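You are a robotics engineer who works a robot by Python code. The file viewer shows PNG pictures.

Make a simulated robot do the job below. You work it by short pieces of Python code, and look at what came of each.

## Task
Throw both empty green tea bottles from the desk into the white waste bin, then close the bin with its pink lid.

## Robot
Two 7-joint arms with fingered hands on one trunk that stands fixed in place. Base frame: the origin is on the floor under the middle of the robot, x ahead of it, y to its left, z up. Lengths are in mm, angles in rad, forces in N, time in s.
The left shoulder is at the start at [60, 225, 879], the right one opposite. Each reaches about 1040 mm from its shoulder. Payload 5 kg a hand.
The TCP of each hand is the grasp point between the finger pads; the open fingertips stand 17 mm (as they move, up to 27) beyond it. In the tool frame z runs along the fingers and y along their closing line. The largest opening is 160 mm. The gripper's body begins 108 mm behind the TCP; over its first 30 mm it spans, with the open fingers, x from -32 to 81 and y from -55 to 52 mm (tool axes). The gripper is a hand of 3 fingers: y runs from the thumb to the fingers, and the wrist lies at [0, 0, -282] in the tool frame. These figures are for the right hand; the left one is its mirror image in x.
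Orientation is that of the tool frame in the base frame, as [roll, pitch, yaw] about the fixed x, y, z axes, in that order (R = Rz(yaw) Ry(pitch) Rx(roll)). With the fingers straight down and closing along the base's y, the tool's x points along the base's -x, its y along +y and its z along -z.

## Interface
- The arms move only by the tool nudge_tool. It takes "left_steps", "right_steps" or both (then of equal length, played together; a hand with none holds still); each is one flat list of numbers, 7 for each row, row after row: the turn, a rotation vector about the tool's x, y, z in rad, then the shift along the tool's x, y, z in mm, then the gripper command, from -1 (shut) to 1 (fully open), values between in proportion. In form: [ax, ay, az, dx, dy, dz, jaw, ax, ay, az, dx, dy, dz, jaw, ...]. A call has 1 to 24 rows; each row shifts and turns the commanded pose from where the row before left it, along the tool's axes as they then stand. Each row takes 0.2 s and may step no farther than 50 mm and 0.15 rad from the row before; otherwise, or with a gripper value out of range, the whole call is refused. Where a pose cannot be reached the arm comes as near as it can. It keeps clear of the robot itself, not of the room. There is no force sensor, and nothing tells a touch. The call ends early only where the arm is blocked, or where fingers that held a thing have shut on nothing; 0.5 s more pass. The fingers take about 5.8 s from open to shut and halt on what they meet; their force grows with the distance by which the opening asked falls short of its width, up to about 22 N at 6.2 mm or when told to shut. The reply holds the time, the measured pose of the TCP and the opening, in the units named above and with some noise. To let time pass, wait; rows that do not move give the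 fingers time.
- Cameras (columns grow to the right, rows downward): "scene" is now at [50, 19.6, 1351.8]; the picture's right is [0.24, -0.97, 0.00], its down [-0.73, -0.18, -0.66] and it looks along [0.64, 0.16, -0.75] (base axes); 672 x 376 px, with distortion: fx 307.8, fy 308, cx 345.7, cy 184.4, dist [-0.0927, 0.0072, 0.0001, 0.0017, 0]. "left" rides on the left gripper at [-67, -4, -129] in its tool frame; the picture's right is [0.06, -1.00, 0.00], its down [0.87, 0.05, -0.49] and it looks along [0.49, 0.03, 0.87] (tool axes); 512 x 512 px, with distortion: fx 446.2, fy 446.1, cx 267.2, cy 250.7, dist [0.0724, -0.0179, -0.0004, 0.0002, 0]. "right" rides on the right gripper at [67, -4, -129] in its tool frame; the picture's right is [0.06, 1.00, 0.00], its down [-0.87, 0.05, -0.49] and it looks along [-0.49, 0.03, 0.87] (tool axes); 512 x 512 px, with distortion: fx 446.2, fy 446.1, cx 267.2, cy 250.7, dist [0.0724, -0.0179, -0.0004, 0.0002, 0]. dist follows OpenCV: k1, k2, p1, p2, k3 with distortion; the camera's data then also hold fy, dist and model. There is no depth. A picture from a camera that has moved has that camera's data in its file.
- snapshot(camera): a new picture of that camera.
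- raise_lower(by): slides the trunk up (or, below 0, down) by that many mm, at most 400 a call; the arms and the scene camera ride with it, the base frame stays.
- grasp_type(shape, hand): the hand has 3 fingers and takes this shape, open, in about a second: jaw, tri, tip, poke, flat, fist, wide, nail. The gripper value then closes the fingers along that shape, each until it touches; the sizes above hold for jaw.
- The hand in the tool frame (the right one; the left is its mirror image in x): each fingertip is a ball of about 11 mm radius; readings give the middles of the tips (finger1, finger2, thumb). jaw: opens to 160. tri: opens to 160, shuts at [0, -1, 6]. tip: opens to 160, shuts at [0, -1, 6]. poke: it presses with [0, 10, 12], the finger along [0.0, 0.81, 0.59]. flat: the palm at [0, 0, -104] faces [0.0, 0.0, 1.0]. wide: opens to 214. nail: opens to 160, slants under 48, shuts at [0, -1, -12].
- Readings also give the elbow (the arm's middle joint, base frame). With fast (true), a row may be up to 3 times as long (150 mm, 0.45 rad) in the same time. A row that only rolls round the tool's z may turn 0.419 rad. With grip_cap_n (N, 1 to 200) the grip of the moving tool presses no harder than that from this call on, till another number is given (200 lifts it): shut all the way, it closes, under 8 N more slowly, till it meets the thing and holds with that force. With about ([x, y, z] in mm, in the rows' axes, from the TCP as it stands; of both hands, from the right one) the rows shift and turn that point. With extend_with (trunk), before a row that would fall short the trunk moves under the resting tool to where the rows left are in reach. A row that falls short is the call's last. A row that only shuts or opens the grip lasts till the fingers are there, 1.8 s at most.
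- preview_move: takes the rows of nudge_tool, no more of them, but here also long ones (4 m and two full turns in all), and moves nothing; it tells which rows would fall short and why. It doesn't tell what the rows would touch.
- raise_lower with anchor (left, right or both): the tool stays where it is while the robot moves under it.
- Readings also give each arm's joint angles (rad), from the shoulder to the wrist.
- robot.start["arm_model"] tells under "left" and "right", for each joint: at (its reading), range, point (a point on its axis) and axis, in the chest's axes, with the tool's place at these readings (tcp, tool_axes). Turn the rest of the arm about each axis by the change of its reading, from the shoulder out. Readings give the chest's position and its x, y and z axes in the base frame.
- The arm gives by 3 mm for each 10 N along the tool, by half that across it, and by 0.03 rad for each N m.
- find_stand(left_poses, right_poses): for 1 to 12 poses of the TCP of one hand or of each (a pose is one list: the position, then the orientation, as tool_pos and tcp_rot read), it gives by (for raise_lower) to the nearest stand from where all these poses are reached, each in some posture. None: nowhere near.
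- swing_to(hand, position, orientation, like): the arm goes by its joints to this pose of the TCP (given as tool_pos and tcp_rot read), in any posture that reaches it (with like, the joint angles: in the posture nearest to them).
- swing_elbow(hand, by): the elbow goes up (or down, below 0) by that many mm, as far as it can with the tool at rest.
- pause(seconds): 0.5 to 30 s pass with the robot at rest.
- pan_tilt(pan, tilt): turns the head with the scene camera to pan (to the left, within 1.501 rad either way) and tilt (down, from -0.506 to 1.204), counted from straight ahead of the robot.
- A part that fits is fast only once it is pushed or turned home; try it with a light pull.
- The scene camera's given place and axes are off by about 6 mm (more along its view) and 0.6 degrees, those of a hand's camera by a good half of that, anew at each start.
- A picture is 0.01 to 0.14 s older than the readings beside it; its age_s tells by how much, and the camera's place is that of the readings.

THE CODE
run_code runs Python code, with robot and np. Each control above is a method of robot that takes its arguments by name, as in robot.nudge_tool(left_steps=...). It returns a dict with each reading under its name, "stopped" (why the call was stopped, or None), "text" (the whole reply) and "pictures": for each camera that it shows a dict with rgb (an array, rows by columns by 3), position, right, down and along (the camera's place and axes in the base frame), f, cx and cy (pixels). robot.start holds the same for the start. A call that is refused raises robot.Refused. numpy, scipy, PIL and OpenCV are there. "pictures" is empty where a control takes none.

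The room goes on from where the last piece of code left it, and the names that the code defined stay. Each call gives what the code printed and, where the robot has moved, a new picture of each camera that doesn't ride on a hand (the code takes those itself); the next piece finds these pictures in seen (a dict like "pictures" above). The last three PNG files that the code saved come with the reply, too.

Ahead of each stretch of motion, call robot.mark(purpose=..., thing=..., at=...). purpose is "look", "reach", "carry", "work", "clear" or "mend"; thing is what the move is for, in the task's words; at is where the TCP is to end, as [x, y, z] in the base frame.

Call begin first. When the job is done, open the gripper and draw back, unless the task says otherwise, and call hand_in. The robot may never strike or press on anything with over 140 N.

Request:
begin()

```text
The code runs in /workdir/runs/start0.
time_s: 0.0
left_tool_pos: [503.2, 448.3, 1131.7]
left_tcp_rot: [3.141, -0.001, 3.141]
left_grip_width: 159.9
left_shape: jaw
left_fingertips: [[-15.1, 90.5, 6.0], [14.9, 91.6, 5.8], [-0.2, -91.9, 4.7]]
left_joint angles: [-0.077, 0.298, -0.236, 0.771, -1.447, 2.688, 0.143]
left_elbow: [211.2, 348.3, 1231.7]
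right_tool_pos: [557.8, -88.2, 1135.1]
right_tcp_rot: [3.139, 0.001, 3.141]
right_grip_width: 160.0
right_shape: jaw
right_fingertips: [[15.2, 89.8, 7.1], [-15.6, 90.4, 6.8], [0.3, -92.1, 5.5]]
right_joint angles: [-0.707, 0.651, -0.428, 0.593, -1.379, 2.861, -2.557]
right_elbow: [275.5, -173.7, 1215.4]
trunk travel left (down, up): [-267.0, 323.0]
chest position: [-0.1, 0.6, 878.9]
chest axes: [[1.0, 0.0, -0.0001], [0.0, 1.0, -0.0001], [0.0001, 0.0001, 1.0]]
head pan, tilt: [0.239, 0.846]
at 0 s; pictures: scene
```

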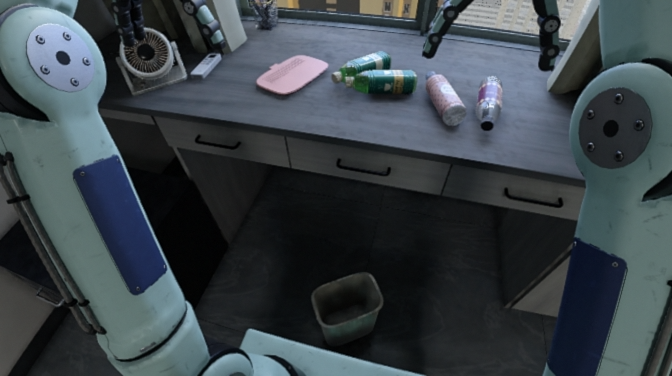

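```python
import json
from PIL import Image
import cv2
s=robot.start
for k,v in s.items():
    if k not in('pictures','text'): print(k,v)
print([m for m in dir(robot) if not m.startswith('_')])
P={}
for c in ['scene','left','right']:
    r=robot.snapshot(camera=c)
    p=r['pictures'][c]; P[c]=p
    print(c,{k:v for k,v in p.items() if k!='rgb'})
    im=Image.fromarray(p['rgb']); im.resize((im.width*2,im.height*2),Image.LANCZOS).save(f'{c}.png')
```

```text
stopped None
time_s 0.0
left_tool_pos [503.2, 448.3, 1131.7]
left_tcp_rot [3.141, -0.001, 3.141]
left_grip_width 159.9
left_shape jaw
left_fingertips [[-15.1, 90.5, 6.0], [14.9, 91.6, 5.8], [-0.2, -91.9, 4.7]]
left_joint angles [-0.077, 0.298, -0.236, 0.771, -1.447, 2.688, 0.143]
left_elbow [211.2, 348.3, 1231.7]
right_tool_pos [557.8, -88.2, 1135.1]
right_tcp_rot [3.139, 0.001, 3.141]
right_grip_width 160.0
right_shape jaw
right_fingertips [[15.2, 89.8, 7.1], [-15.6, 90.4, 6.8], [0.3, -92.1, 5.5]]
right_joint angles [-0.707, 0.651, -0.428, 0.593, -1.379, 2.861, -2.557]
right_elbow [275.5, -173.7, 1215.4]
trunk travel left (down, up) [-267.0, 323.0]
chest position [-0.1, 0.6, 878.9]
chest axes [[1.0, 0.0, -0.0001], [0.0, 1.0, -0.0001], [0.0001, 0.0001, 1.0]]
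head pan, tilt [0.239, 0.846]
arm_model {'left': {'at': [-0.0761, 0.29828, -0.23492, 0.77074, -1.44601, 2.68816, 0.14382], 'range': [[-2.25147, 2.25147], [-1.46608, 2.05949], [-2.56563, 2.56563], [0.03491, 2.56563], [-2.86234, 2.86234], [-2.86234, 2.86234], [-3.00197, 3.00197]], 'point': [[59.9, 166.2, -160.3], [59.9, 224.7, 0.1], [95.2, 261.7, 109.2], [214.3, 350.0, 351.3], [294.1, 386.0, 432.8], [502.7, 447.8, 534.7], [502.7, 447.8, 464.7]], 'axis': [[-0.0001, 0.3428, 0.9394], [0.076, 0.9367, -0.3418], [-0.2929, -0.3067, -0.9056], [-0.148, 0.9503, -0.274], [-0.8682, -0.2575, -0.4242], [-0.8572, 0.124, 0.4999], [-0.0004, -0.0001, 1.0]], 'slides': [False, False, False, False, False, False, False], 'tcp': [502.8, 447.9, 253.0], 'tool_axes': [[-1.0, -0.0001, -0.0003], [-0.0001, 1.0, 0.0001], [0.0004, 0.0001, -1.0]]}, 'right': {'at': [-0.70651, 0.65014, -0.4283, 0.59324, -1.37864, 2.8599, -2.55691], 'range': [[-2.25147, 2.25147], [-1.46608, 2.05949], [-2.56563, 2.56563], [0.03491, 2.56563], [-2.86234, 2.86234], [-2.86234, 2.86234], [-3.00197, 3.00197]], 'point': [[59.9, -166.3, -160.4], [59.9, -224.9, 0.1], [115.4, -213.3, 106.4], [276.8, -173.3, 336.5], [355.3, -151.9, 424.0], [557.2, -88.0, 537.5], [557.4, -87.8, 467.5]], 'axis': [[0.0001, 0.343, -0.9394], [-0.6491, 0.7145, 0.2609], [0.4604, 0.0961, 0.8825], [-0.3391, 0.9378, 0.0748], [0.8404, 0.2662, 0.4722], [0.7237, 0.4777, -0.4981], [0.002, 0.0015, -1.0]], 'slides': [False, False, False, False, False, False, False], 'tcp': [557.8, -87.5, 255.8], 'tool_axes': [[-1.0, 0.0013, -0.0019], [0.0013, 1.0, 0.0015], [0.002, 0.0015, -1.0]]}}
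['Refused', 'start']
scene {'position': array([  50. ,   19.6, 1351.8]), 'right': array([ 2.366e-01, -9.716e-01,  1.000e-04]), 'down': array([-0.7281, -0.1774, -0.6622]), 'along': array([ 0.6434,  0.1566, -0.7494]), 'f': 307.8, 'cx': 345.7, 'cy': 184.4, 'fy': 308.0, 'dist': array([-0.0927,  0.0072,  0.0001,  0.0017,  0.    ]), 'model': 'radial', 'age_s': 0.073}
left {'position': array([ 569.3,  444.7, 1261.3]), 'right': array([-6.150e-02, -9.981e-01, -8.000e-04]), 'down': array([-0.8692,  0.0532,  0.4915]), 'along': array([-0.4906,  0.031 , -0.8709]), 'f': 446.2, 'cx': 267.2, 'cy': 250.7, 'fy': 446.1, 'dist': array([ 0.0724, -0.0179, -0.0004,  0.0002,  0.    ]), 'model': 'radial', 'age_s': 0.08}
right {'position': array([ 491.8,  -92.4, 1263.7]), 'right': array([-6.20e-02,  9.98e-01,  5.00e-04]), 'down': array([0.868 , 0.0537, 0.4936]), 'along': array([ 0.4926,  0.031 , -0.8697]), 'f': 446.2, 'cx': 267.2, 'cy': 250.7, 'fy': 446.1, 'dist': array([ 0.0724, -0.0179, -0.0004,  0.0002,  0.    ]), 'model': 'radial', 'age_s': 0.092}
at 0 s; pictures: scene.png, left.png, right.png
```

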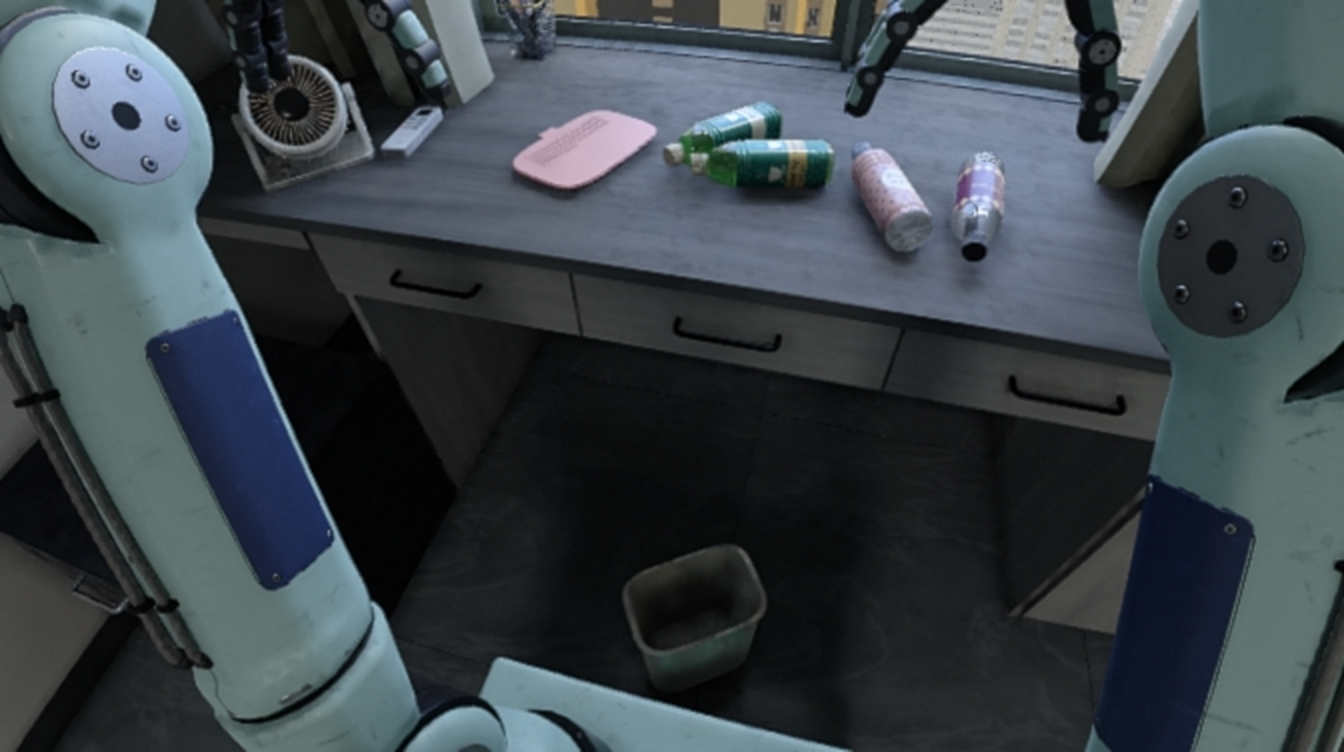

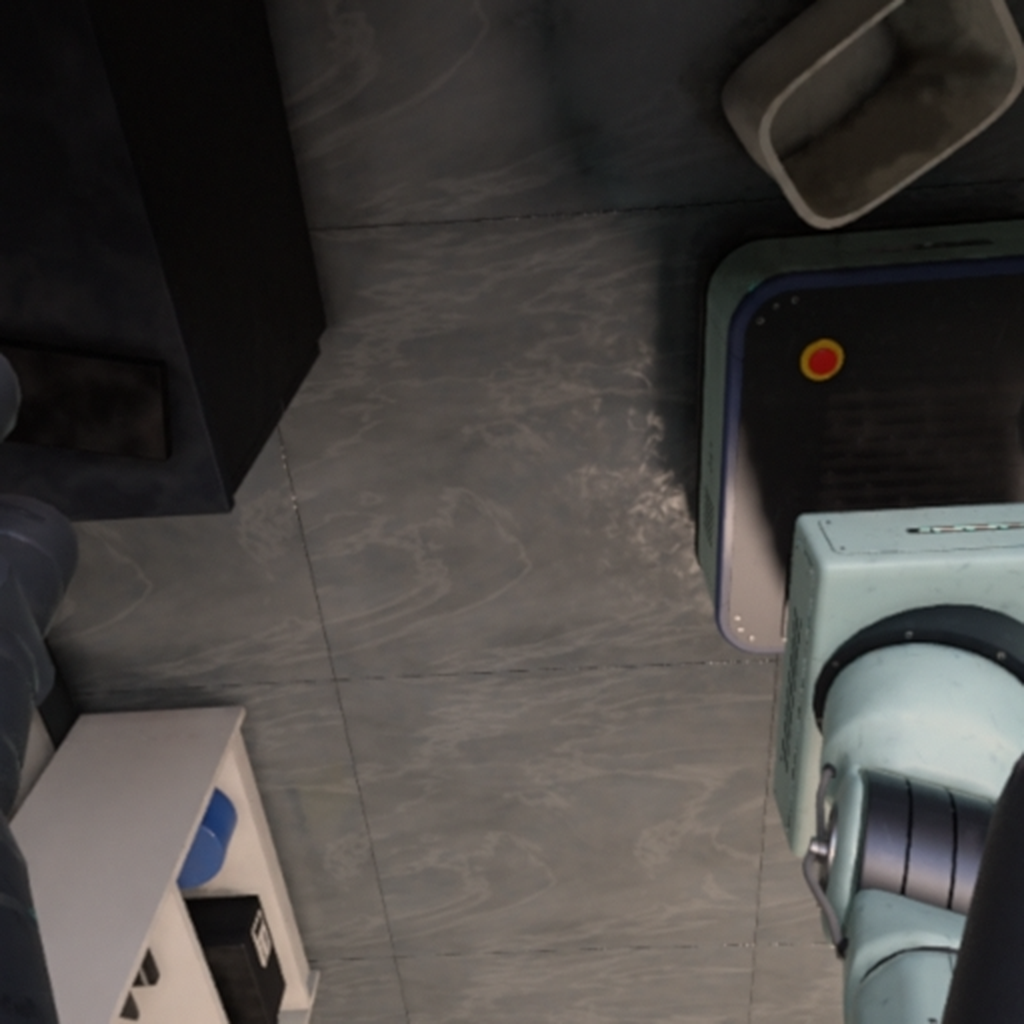

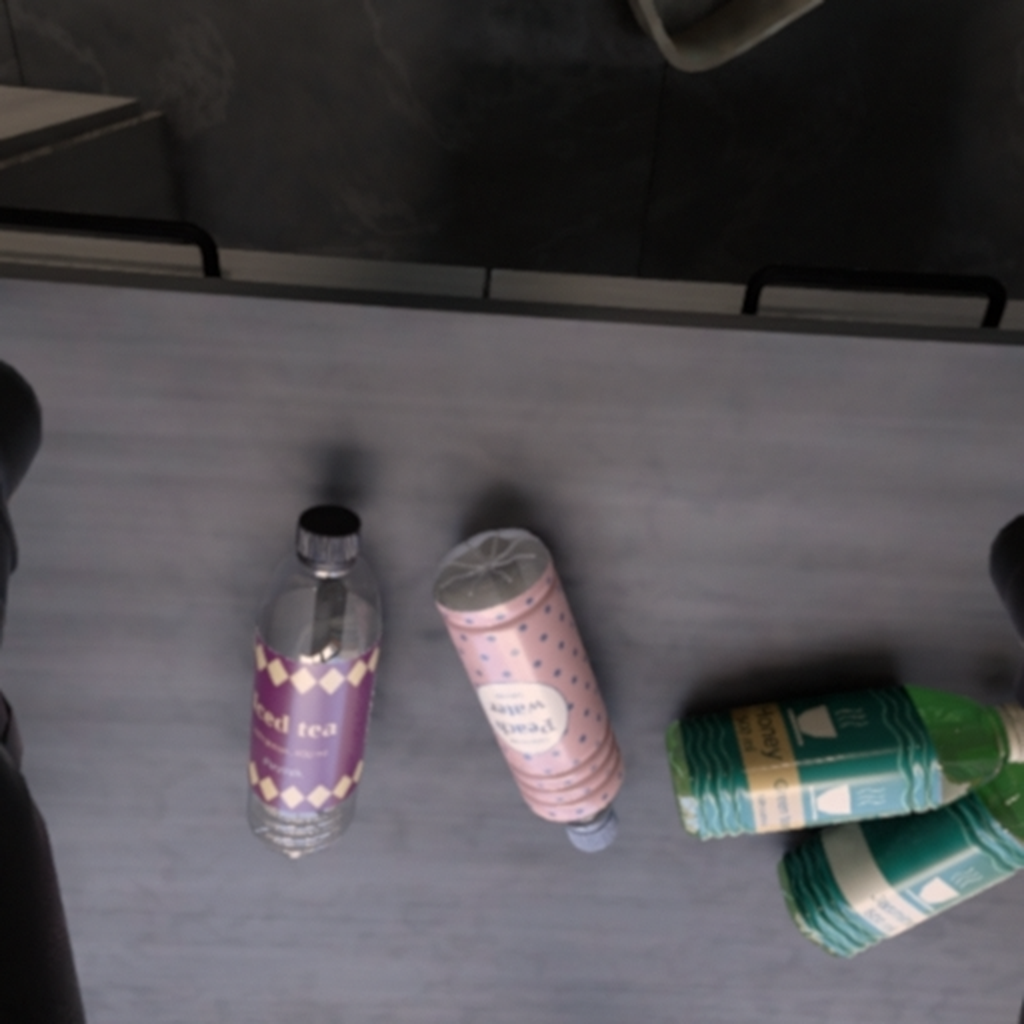

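```python
from scipy.spatial.transform import Rotation as Ro
from PIL import ImageDraw
def K(p): return np.array([[p['f'],0,p['cx']],[0,p.get('fy',p['f']),p['cy']],[0,0,1.]])
def Rc(p): return np.array([p['right'],p['down'],p['along']])
def ray(p,u,v):
    x=cv2.undistortPoints(np.array([[[u,v]]],float),K(p),np.array(p['dist'],float))[0,0]
    d=Rc(p).T@np.array([x[0],x[1],1]); return np.array(p['position'],float),d/np.linalg.norm(d)
def onz(p,u,v,z):
    o,d=ray(p,u,v); return o+d*(z-o[2])/d[2]
def proj(p,X):
    X=np.atleast_2d(np.array(X,float)); Xc=(X-p['position'])@Rc(p).T
    return cv2.projectPoints(Xc,np.zeros(3),np.zeros(3),K(p),np.array(p['dist'],float))[0][:,0]
def tri(obs):
    A=np.zeros((3,3));b=np.zeros(3);rs=[ray(*o) for o in obs]
    for o,d in rs:
        M=np.eye(3)-np.outer(d,d);A+=M;b+=M@o
    X=np.linalg.solve(A,b)
    return X.round(1),[round(float(np.linalg.norm(np.cross(X-o,d))),1) for o,d in rs]
def crop(p,box,sc,name,gam=1.0,pts=None,lines=None,step=10):
    x0,y0,x1,y1=box
    a=p['rgb'].astype(float)/255; a=(a**gam*255).astype(np.uint8)
    im=Image.fromarray(a).crop(box).resize(((x1-x0)*sc,(y1-y0)*sc),Image.BICUBIC)
    d=ImageDraw.Draw(im)
    f=lambda u,v:((u-x0+.5)*sc,(v-y0+.5)*sc)
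    for u in range((x0//step+1)*step,x1,step):
        d.line([f(u,y0),f(u,y0+1.5)],fill='yellow'); d.text(f(u-1,y0+2),str(u),fill='yellow')
    for v in range((y0//step+1)*step,y1,step):
        d.line([f(x0,v),f(x0+1.5,v)],fill='yellow'); d.text(f(x0+2,v-.7),str(v),fill='yellow')
    for u in range((x0//step+1)*step,x1,step):
        for v in range((y0//step+1)*step,y1,step):
            x,y=f(u,v); d.point([(x,y),(x+1,y),(x,y+1),(x+1,y+1)],fill='yellow')
    if pts is not None:
        for u,v in pts:
            x,y=f(u,v); d.ellipse([x-2,y-2,x+2,y+2],outline='red')
    if lines:
        for L in lines: d.line([f(u,v) for u,v in L],fill='red')
    im.save(name)
P0=P
crop(P['scene'],(245,35,425,115),7,'a.png')
crop(P['scene'],(295,255,405,360),9,'b.png',gam=0.5)
crop(P['right'],(312,312,512,512),5,'c.png',step=20)
```

```text
at 0 s; pictures: a.png, b.png, c.png
```

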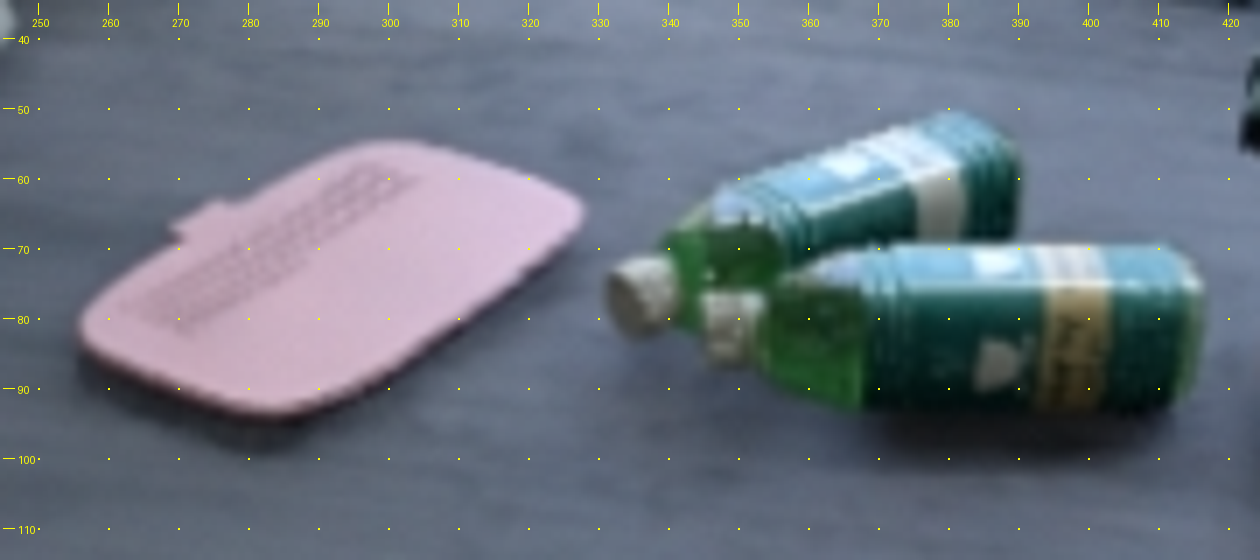

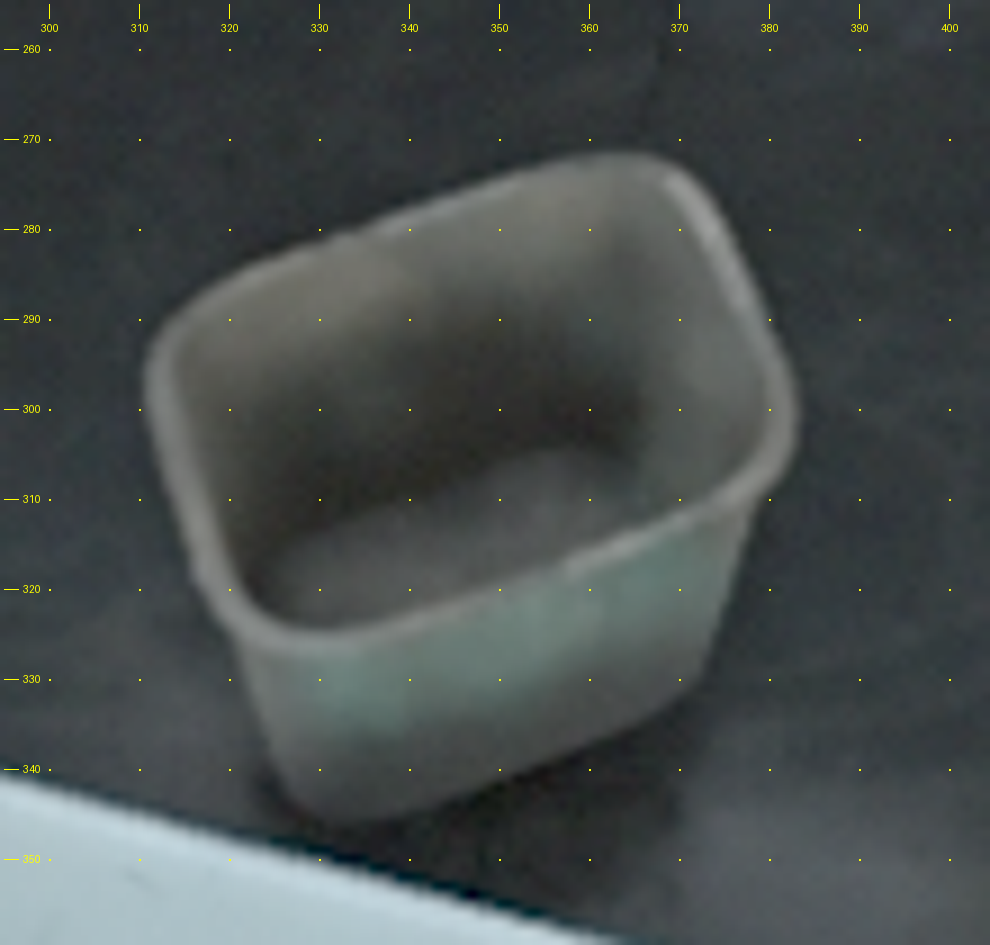

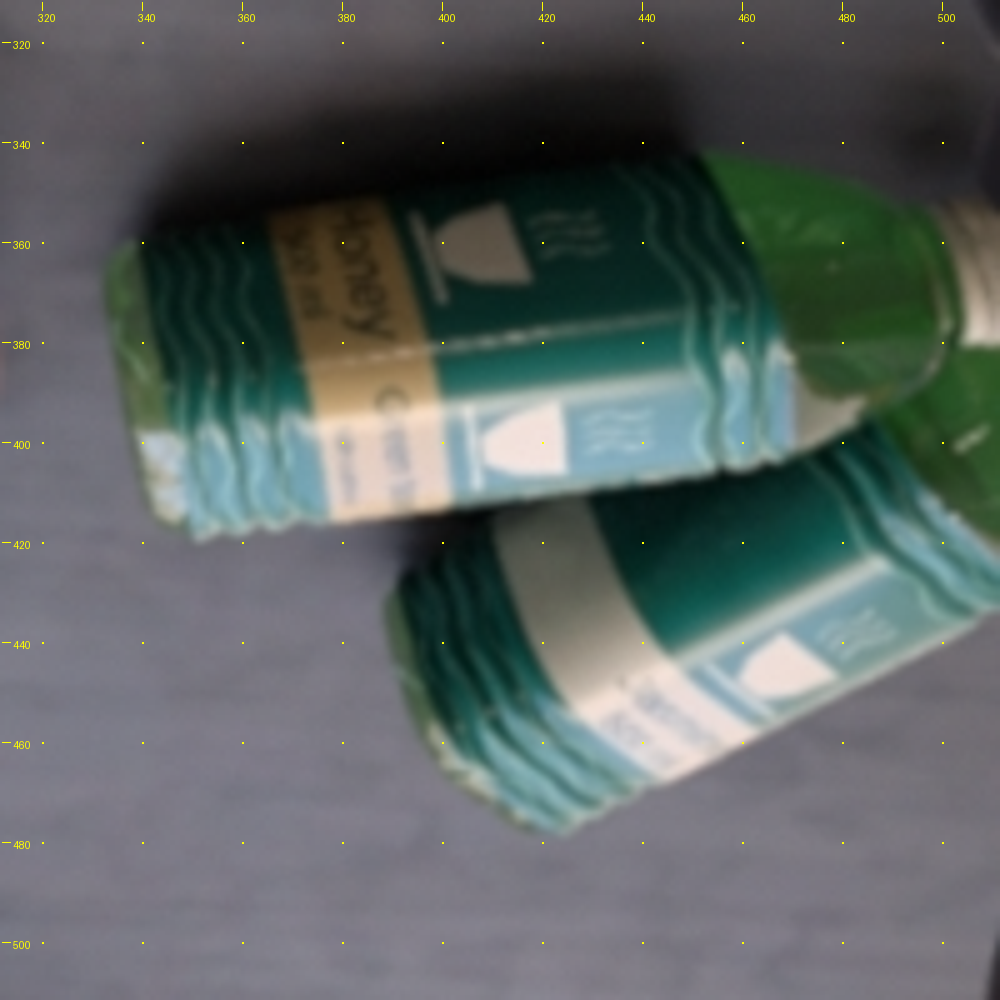

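```python
S,L,Rr=P0['scene'],P0['left'],P0['right']
print('cup side A',tri([(S,386.3,86.5),(Rr,408,360.5)]))
print('cup top A',tri([(S,386.5,72),(Rr,417,399.5)]))
print('cup top B',tri([(S,364.5,58),(Rr,469,445)]))
print('cap black',tri([(S,486.5,125.8),(Rr,164.5,260.5)]))
print('peach bottom',tri([(S,454.5,116),(Rr,246,285)]))
print('drawer gap top',tri([(S,451,164.5),(Rr,243,149)]))
print('drawer gap bot',tri([(S,441.5,194),(Rr,244,133)]))
crop(S,(405,60,535,210),7,'a.png',gam=.7)
crop(L,(352,0,512,130),6,'b.png',gam=.6)
crop(Rr,(200,0,440,180),5,'c.png',gam=.6,step=20)
```

```text
cup side A (array([843. ,  91.4, 881.7]), [2.4, 2.4])
cup top A (array([870.7,  98.1, 911.9]), [2.1, 2.1])
cup top B (array([944. , 176.6, 909.2]), [3.0, 3.0])
cap black (array([ 723.8, -178.6,  884.9]), [0.5, 0.5])
peach bottom (array([749.8, -98.7, 881.6]), [0.7, 0.7])
drawer gap top (array([ 625.6, -106.6,  825.3]), [1.5, 1.5])
drawer gap bot (array([ 645.2, -112.2,  692. ]), [0.1, 0.1])
at 0 s; pictures: a.png, b.png, c.png
```

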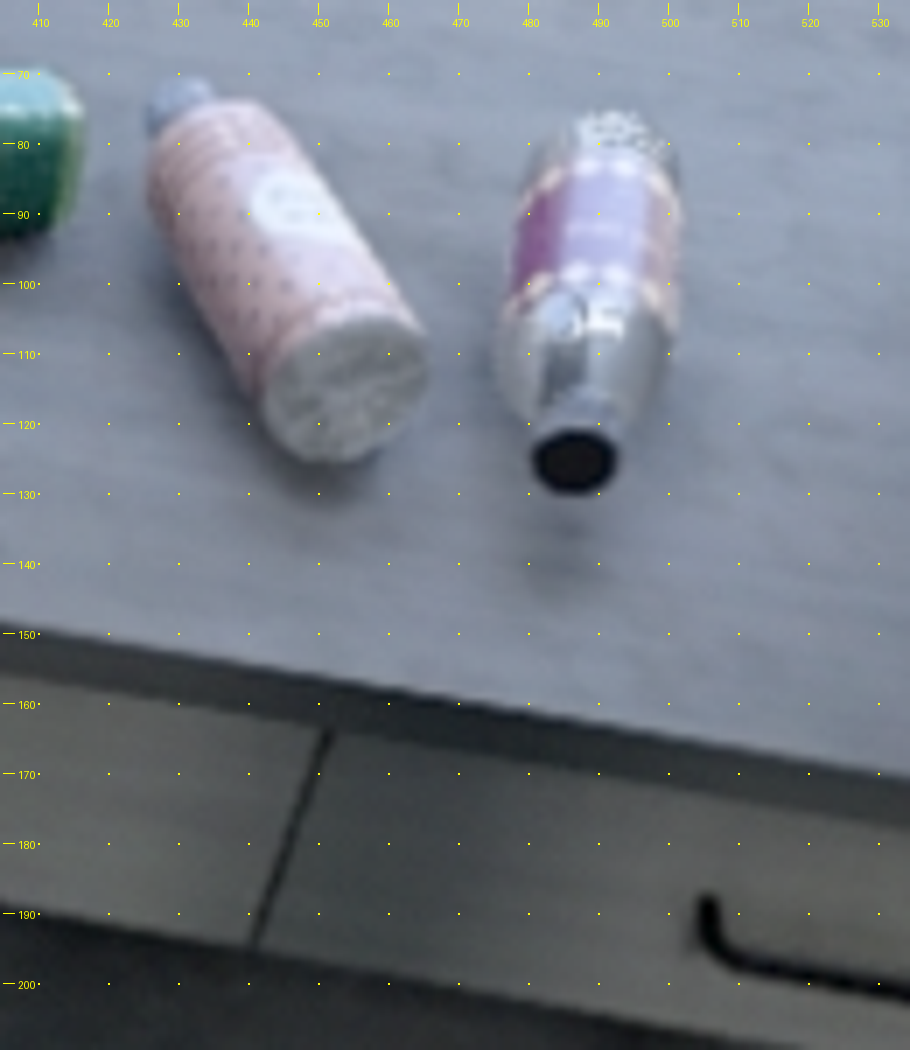

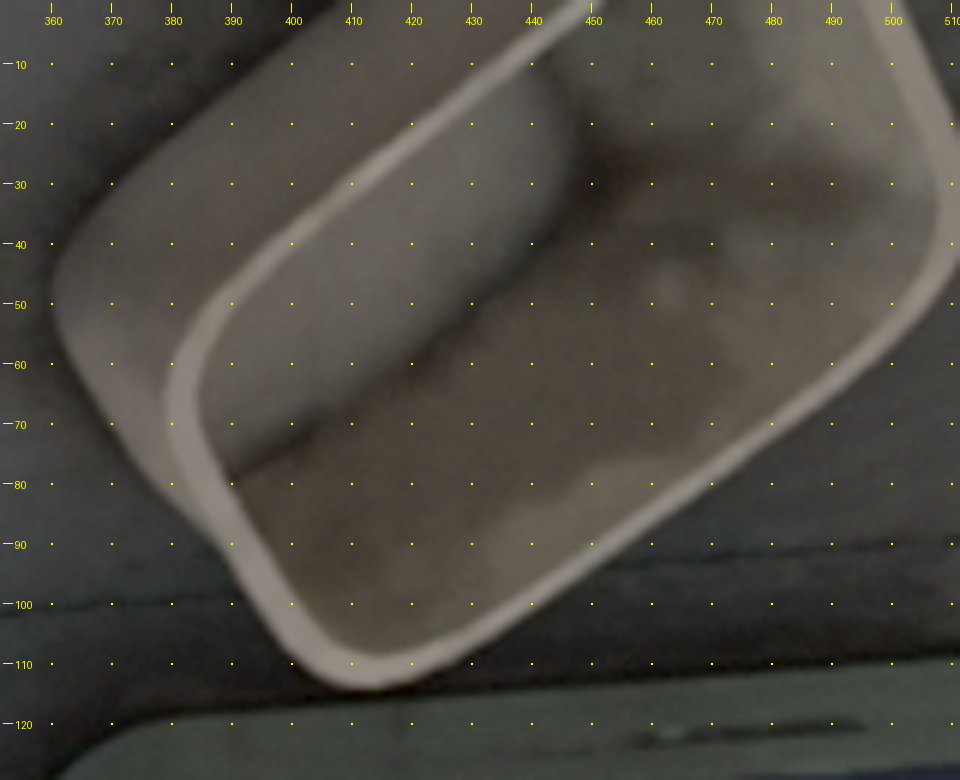

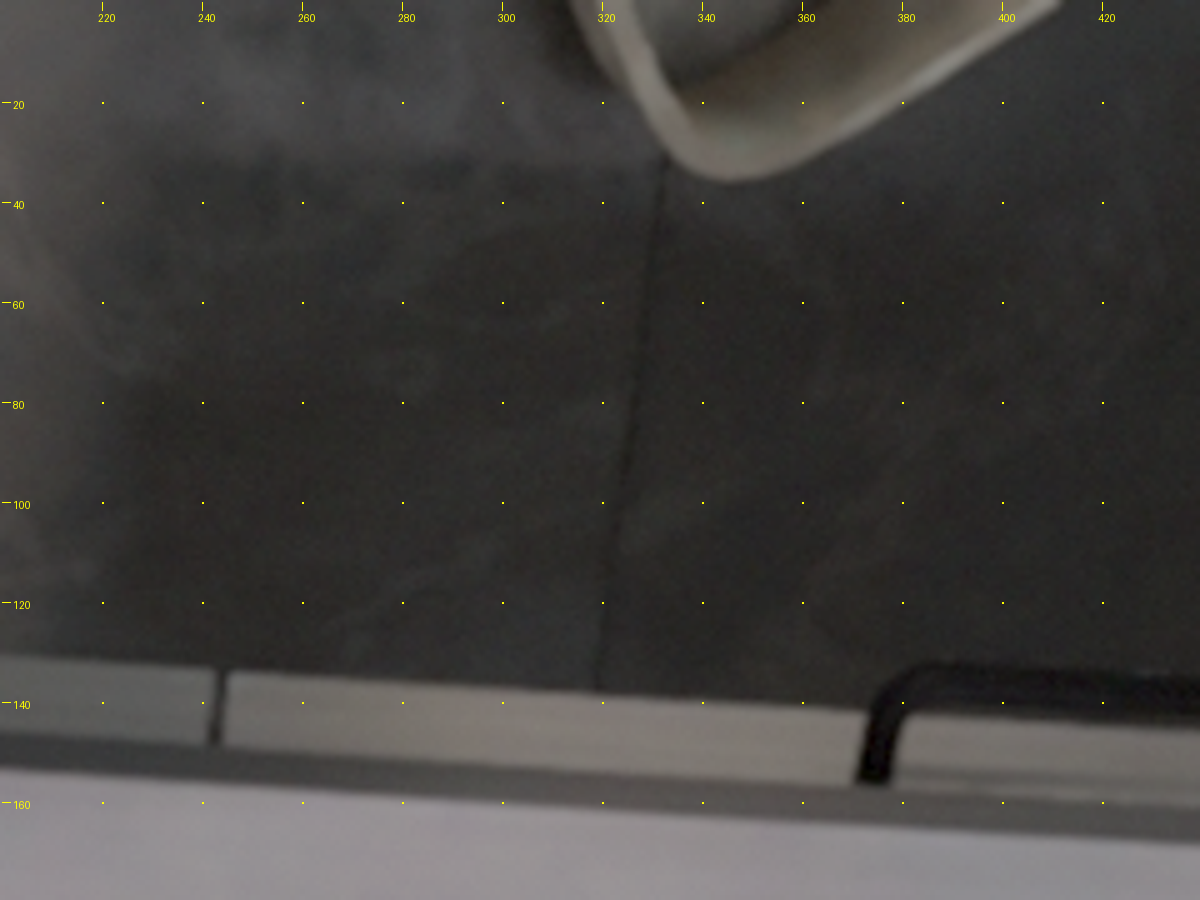

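```python
from scipy.optimize import least_squares
def c2p(pts,x0,y0,sc): return [(x/sc+x0-.5,y/sc+y0-.5) for x,y in pts]
binS=c2p([(143,385),(152,340),(185,303),(250,265),(350,228),(450,195),(550,163),(620,151),(680,162),(720,205),(760,290),(792,370),(798,420),(785,470),(750,500),(650,545),(550,587),(450,622),(370,648),(310,655),(260,645),(215,605),(185,540),(160,460)],295,255,9)
binL=c2p([(570,0),(400,135),(250,255),(195,315),(170,365),(164,410),(178,470),(230,570),(285,648),(325,681),(375,691),(440,673),(540,615),(700,495),(850,387),(930,315),(958,275),(945,90),(903,0)],352,0,6)
binR=c2p([(598,5),(625,80),(660,145),(695,174),(735,183),(800,166),(900,108),(1000,45),(1058,5)],200,0,5)
def sdf(q,a,b,r):
    d=np.abs(q)-np.array([a-r,b-r]); return np.linalg.norm(np.maximum(d,0),axis=1)+np.minimum(d.max(1),0)-r
def loc(X,cx,cy,th):
    c,s=np.cos(th),np.sin(th); d=X[:,:2]-[cx,cy]; return d@np.array([[c,-s],[s,c]])
def res(x,sets):
    cx,cy,z,th,a,b,r=x
    X=np.array([onz(p,u,v,z) for p,pts in sets for u,v in pts])
    return sdf(loc(X,cx,cy,th),a,b,r)
f=least_squares(res,[400,100,250,-1,120,85,40],args=([(S,binS),(L,binL),(Rr,binR)],));print(f.x.round(3),f.fun.round(1))
lidS=c2p([(79,322),(90,296),(130,268),(175,243),(250,202),(300,172),(350,147),(395,140),(440,147),(500,168),(560,190),(585,211),(572,235),(520,274),(450,325),(380,377),(330,402),(275,415),(220,407),(160,385),(100,352)],245,35,7)
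for z in (855,865,875):
    g=least_squares(lambda x:res([x[0],x[1],z,*x[2:]],[(S,lidS)]),[850,400,-.5,120,85,40]);print(z,g.x.round(3),g.fun.round(1))
for nm,pt in dict(tab1=(172,225),tab2=(215,201),tab0=(185,237),tab3=(240,204),notch=(527,270)).items():
    print(nm,onz(S,*c2p([pt],245,35,7)[0],865).round())
for nm,pt in dict(capA=(705,327),botA=(1200,325),capB=(632,302),botB=(1000,170)).items():
    print(nm,onz(S,*c2p([pt],245,35,7)[0],881).round())
for u,v in [(110,104),(290,132),(450,156.5),(530,170)]: print(onz(S,u,v,850).round())
for u,v in [(0,139),(200,153),(440,168),(510,171)]: print(onz(Rr,u,v,850).round())
```

```text
[444.304 109.651 299.42   -0.986 120.053  77.909  49.864] [ 3.6  3.9  0.6 -0.1  1.5  1.4  0.7 -0.2  2.3 -0.4 -0.8 -1.7 -0.9  1.
 -0.8  0.5  2.2  1.7  0.7  0.5  2.2  1.8  2.6  2.9  3.1  2.1  1.  -0.2
 -0.2 -1.3 -3.7 -2.8 -4.6 -2.8 -1.7 -1.4  1.4 -1.6 -3.  -0.3  2.2  3.4
  2.5 -2.3 -0.5 -0.9 -0.9 -1.9 -3.3 -2.1 -2.2 -3.3]
855 [ 9.07605e+02  4.06561e+02 -3.48000e-01  1.19233e+02  7.86010e+01
  4.46060e+01] [-2.7  0.5  2.4  1.  -1.7 -1.6  0.5  2.5  1.2 -0.8 -2.4 -0.  -2.3 -1.2
  0.3  2.   0.2  2.5  1.2  1.9 -3.5]
865 [ 8.90343e+02  3.98772e+02 -3.48000e-01  1.16833e+02  7.70190e+01
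  4.37080e+01] [-2.7  0.5  2.4  1.  -1.7 -1.5  0.5  2.4  1.2 -0.8 -2.3 -0.  -2.3 -1.1
  0.3  1.9  0.2  2.4  1.2  1.9 -3.5]
875 [ 8.73080e+02  3.90983e+02 -3.48000e-01  1.14433e+02  7.54370e+01
  4.28100e+01] [-2.6  0.5  2.3  1.  -1.6 -1.5  0.5  2.4  1.2 -0.8 -2.3 -0.  -2.2 -1.1
  0.2  1.9  0.2  2.4  1.1  1.9 -3.4]
tab1 [910. 489. 865.]
tab2 [937. 478. 865.]
tab0 [901. 478. 865.]
tab3 [936. 465. 865.]
notch [905. 312. 865.]
capA [847. 215. 881.]
botA [901.  13. 881.]
capB [860. 251. 881.]
botB [1020.  116.  881.]
[631. 916. 850.]
[622. 307. 850.]
[626. -97. 850.]
[ 627. -285.  850.]
[ 624. -328.  850.]
[ 624. -148.  850.]
[625.  81. 850.]
[625. 147. 850.]
at 0 s; pictures: none, as the robot has not moved
```

```python
AM=robot.start['arm_model']
def fk(q,hand='left',cz=878.9):
    m=AM[hand]; R=np.eye(3); t=np.zeros(3); pts=[]
    for i in range(7):
        p=np.array(m['point'][i]);a=np.array(m['axis'][i]);a=a/np.linalg.norm(a)
        pts.append(R@p+t+[0,0,cz])
        Ri=Ro.from_rotvec(a*(q[i]-m['at'][i])).as_matrix()
        t=R@(p-Ri@p)+t; R=R@Ri
    A=Ro.from_matrix(np.array(m['tool_axes']).T).as_matrix()
    return R@np.array(m['tcp'])+t+[0,0,cz],R@A,np.array(pts)
def ik(p,R,q0,hand='left',cz=878.9):
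    rg=np.array(AM[hand]['range'])
    def e(q):
        pp,RR,_=fk(q,hand,cz); return np.r_[pp-p,300*Ro.from_matrix(RR@R.T).as_rotvec(),1.0*(q-q0)]
    f=least_squares(e,np.clip(q0,rg[:,0]+.03,rg[:,1]-.03),bounds=(rg[:,0]+.02,rg[:,1]-.02))
    return f.x,np.linalg.norm(f.fun[:6])
def rpy(R): return Ro.from_matrix(R).as_euler('xyz')
def Rm(e): return Ro.from_euler('xyz',e).as_matrix()
R0=np.diag([-1.,1,-1])
def Rt(yaw,tilt,roll=0):
    # fingers lean by tilt toward heading yaw; roll about the heading (deg)
    return Ro.from_euler('z',yaw,degrees=True).as_matrix()@Ro.from_euler('x',roll,degrees=True).as_matrix()@Ro.from_euler('y',-tilt,degrees=True).as_matrix()@R0
q0=np.array(robot.start['left_joint angles'])
for cz in (880,980,1080):
  print('cz',cz)
  for nm,p,R in [('A',[878,100,881],Rt(-75,45,20)),('A',[878,100,881],Rt(-75,45,30)),('B',[948,177,881],Rt(-40,50,10)),('B',[948,177,881],Rt(-40,50,20)),('lid',[890,399,868],Rt(-20,30)),('lid',[890,399,868],Rt(-20,25)),('bin',[444,110,320],Rt(-56,-30)),('bin',[444,110,320],Rt(-56,-10)),('binlid',[444,110,310],Rt(-56,30))]:
    q,e=ik(np.array(p,float),R,q0,cz=cz); _,_,pts=fk(q,cz=cz)
    print(nm,R[:,2].round(2),round(np.linalg.norm(p-282*R[:,2]-[60,225,cz])),q.round(2),round(e,1),pts[3].round(),pts[5].round())
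# base outline
for u,v in [(372,121),(511,110),(353,150)]: print([onz(L,u,v,z).round() for z in (0,40)])
for u,v in [(390,135),(511,128)]: print([onz(L,u,v,z).round() for z in (150,250)])
print('pedestal corner',tri([(S,249,329),(L,410,283)]))
for u,v in c2p([(290,790),(350,825),(500,778),(660,718),(700,680)],295,255,9): print(loc(onz(S,u,v,0)[None],444,110,-.986).round())
for u,v in c2p([(335,0),(150,150),(65,245),(52,300),(90,390),(160,485)],352,0,6): print(loc(onz(L,u,v,0)[None],444,110,-.986).round())
```

```text
cz 880
A [ 0.42 -0.62 -0.66] 727 [ 0.23  1.01  0.73  0.79 -0.64  1.15 -0.11] 0.0 [ 413.  341. 1038.] [ 761.  275. 1068.]
A [ 0.52 -0.59 -0.61] 693 [ 0.36  0.97  0.9   1.04 -0.77  0.87  0.02] 0.0 [ 394.  383. 1041.] [ 730.  267. 1053.]
B [ 0.66 -0.41 -0.63] 728 [ 0.02  1.28  0.53  0.05 -0.72  1.35  0.26] 21.9 [454. 242. 964.] [ 789.  297. 1071.]
B [ 0.73 -0.32 -0.6 ] 705 [-0.01  1.28  0.51  0.05 -0.77  1.27  0.22] 40.0 [454. 231. 966.] [ 790.  277. 1075.]
lid [ 0.47 -0.17 -0.87] 768 [ 0.21  1.09  0.31  0.21 -0.82  1.59  0.51] 6.6 [ 427.  341. 1002.] [ 750.  444. 1109.]
lid [ 0.4  -0.14 -0.91] 788 [ 0.19  1.08  0.21  0.21 -0.81  1.64  0.51] 21.2 [ 428.  335. 1004.] [ 752.  432. 1114.]
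bin [-0.28  0.41 -0.87] 606 [ 0.11  1.62  0.43  1.5  -1.8   1.49  1.49] 0.0 [459. 233. 818.] [523.  -7. 564.]
bin [-0.1   0.14 -0.98] 523 [ 0.5   1.6   0.66  1.83 -2.28  1.45  1.67] 0.0 [423. 370. 780.] [471.  69. 597.]
binlid [ 0.28 -0.41 -0.87] 446 [ 0.4   1.37  0.04  2.09 -0.12 -0.66  0.58] 0.0 [430. 385. 866.] [365. 227. 554.]
cz 980
A [ 0.42 -0.62 -0.66] 708 [ 0.35  1.12  0.85  0.95 -0.73  0.95 -0.04] 0.0 [ 419.  372. 1089.] [ 761.  275. 1068.]
A [ 0.52 -0.59 -0.61] 675 [ 0.46  1.11  0.98  1.15 -0.92  0.72  0.1 ] 0.0 [ 405.  407. 1082.] [ 730.  267. 1053.]
B [ 0.66 -0.41 -0.63] 710 [ 0.32  1.08  0.69  0.93 -0.77  0.64  0.71] 0.0 [ 418.  368. 1099.] [ 762.  292. 1059.]
B [ 0.73 -0.32 -0.6 ] 688 [ 0.31  1.02  0.61  1.08 -0.94  0.44  0.92] 0.0 [ 409.  369. 1121.] [ 743.  268. 1051.]
lid [ 0.47 -0.17 -0.87] 744 [ 0.34  1.03  0.38  0.6  -0.75  1.22  0.7 ] 0.0 [ 408.  385. 1108.] [ 758.  447. 1112.]
lid [ 0.4  -0.14 -0.91] 763 [ 0.24  1.2   0.31  0.21 -0.86  1.55  0.52] 3.0 [ 440.  338. 1056.] [ 774.  438. 1122.]
bin [-0.28  0.41 -0.87] 664 [ 0.1   1.83  0.35  1.22 -1.78  1.39  1.43] 0.0 [438. 201. 840.] [523.  -7. 564.]
bin [-0.1   0.14 -0.98] 583 [ 0.51  1.78  0.58  1.6  -2.33  1.33  1.64] 0.0 [407. 345. 812.] [471.  69. 597.]
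binlid [ 0.28 -0.41 -0.87] 524 [ 0.52  1.6   0.06  1.83 -0.19 -0.59  0.49] 0.0 [409. 392. 866.] [365. 227. 554.]
cz 1080
A [ 0.42 -0.62 -0.66] 702 [ 0.43  1.27  0.91  0.98 -0.83  0.83 -0.03] 0.0 [ 428.  385. 1126.] [ 761.  275. 1068.]
A [ 0.52 -0.59 -0.61] 672 [ 0.52  1.27  1.    1.17 -1.04  0.61  0.12] 0.0 [ 414.  416. 1116.] [ 730.  267. 1053.]
B [ 0.66 -0.41 -0.63] 706 [ 0.39  1.22  0.72  0.96 -0.85  0.5   0.75] 0.0 [ 428.  379. 1142.] [ 762.  292. 1059.]
B [ 0.73 -0.32 -0.6 ] 685 [ 0.33  1.14  0.54  1.1  -0.95  0.27  0.99] 0.0 [ 425.  369. 1174.] [ 743.  268. 1051.]
lid [ 0.47 -0.17 -0.87] 733 [ 0.42  1.11  0.43  0.73 -0.75  0.99  0.79] 0.0 [ 410.  404. 1171.] [ 758.  447. 1112.]
lid [ 0.4  -0.14 -0.91] 751 [ 0.34  1.2   0.38  0.5  -0.82  1.22  0.69] 0.0 [ 430.  372. 1146.] [ 778.  440. 1123.]
bin [-0.28  0.41 -0.87] 731 [-0.08  2.04  0.    0.88 -1.24  1.09  1.29] 10.9 [400. 125. 887.] [516.   0. 575.]
bin [-0.1   0.14 -0.98] 653 [ 0.47  1.96  0.48  1.28 -2.25  1.13  1.6 ] 0.0 [387. 299. 856.] [471.  69. 597.]
binlid [ 0.28 -0.41 -0.87] 608 [ 0.63  1.83  0.09  1.49 -0.34 -0.44  0.43] 0.0 [367. 385. 872.] [365. 227. 554.]
[array([252., 175.,   0.]), array([262., 184.,  40.])]
[array([ 253., -193.,    0.]), array([ 263., -173.,   40.])]
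[array([174., 224.,   0.]), array([187., 231.,  40.])]
[array([253., 161., 150.]), array([281., 187., 250.])]
[array([ 248., -127.,  150.]), array([277., -75., 250.])]
pedestal corner (array([181.4, 255. , 696.6]), [1.3, 1.3])
[[-104.  -41.]]
[[-83. -65.]]
[[-12. -69.]]
[[ 67. -69.]]
[[ 91. -59.]]
[[50. 74.]]
[[-34.  73.]]
[[-80.  64.]]
[[-95.  50.]]
[[-100.    9.]]
[[-95. -43.]]
at 0 s; pictures: none, as the robot has not moved
```

```python
from scipy.spatial.transform import Slerp
robot.mark(purpose='reach',thing='near green tea bottle',at=[503,448,1262])
last=robot.raise_lower(by=130); print(last['text'])
def snap(c):
    return robot.snapshot(camera=c)['pictures'][c]
def save(p,n,sc=2,gam=1.):
    a=((p['rgb']/255.)**gam*255).astype(np.uint8)
    im=Image.fromarray(a); im.resize((im.width*sc,im.height*sc),Image.LANCZOS).save(n)
P1={c:snap(c) for c in ('scene','left','right')}
for c in P1: save(P1[c],c+'.png',gam=.8)
def cur(r=None):
    r=r or last; return np.array(r['left_tool_pos'],float),Rm(r['left_tcp_rot'])
def torows(p,R,poses):
    rows=[]
    for pp,RR,j in poses:
        rows+=list(Ro.from_matrix(R.T@RR).as_rotvec())+list(R.T@(pp-p))+[j]; p,R=pp,RR
    return [float(x) for x in rows]
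p,R=cur()
r=robot.preview_move(left_steps=torows(p,R,[(np.array([800,260,1060.]),Rt(-45,30,10),0.2)]))
print(r)
```

```text
time_s: 1.8
left_tool_pos: [502.6, 448.0, 1262.9]
left_tcp_rot: [3.141, -0.001, 3.141]
left_grip_width: 159.9
left_shape: jaw
left_fingertips: [[-15.1, 90.5, 6.0], [14.9, 91.6, 5.8], [-0.2, -91.9, 4.7]]
left_joint angles: [-0.072, 0.297, -0.227, 0.775, -1.442, 2.681, 0.152]
left_elbow: [214.3, 348.8, 1360.1]
right_tool_pos: [557.6, -85.8, 1265.7]
right_tcp_rot: [3.141, 0.001, -3.141]
right_grip_width: 160.0
right_shape: jaw
right_fingertips: [[15.2, 89.8, 7.1], [-15.6, 90.4, 6.8], [0.3, -92.1, 5.5]]
right_joint angles: [-0.705, 0.649, -0.421, 0.595, -1.381, 2.855, -2.552]
right_elbow: [274.6, -174.4, 1346.8]
trunk travel left (down, up): [-397.0, 193.0]
chest position: [0.0, 0.3, 1009.6]
chest axes: [[1.0, 0.0, 0.0004], [0.0, 1.0, -0.0001], [-0.0004, 0.0001, 1.0]]
head pan, tilt: [0.239, 0.846]
{'stopped': None, 'text': 'every row is in reach\nleft fingertips at the last pose, as now bent (base frame): [[875.0, 312.0, 1078.0], [858.0, 332.0, 1063.0], [739.0, 195.0, 1039.0]]', 'every row is in reach': '', 'left fingertips at the last pose, as now bent (base frame)': [[875.0, 312.0, 1078.0], [858.0, 332.0, 1063.0], [739.0, 195.0, 1039.0]], 'pictures': {}}
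at 2 s; pictures: scene, scene.png, left.png, right.png
```

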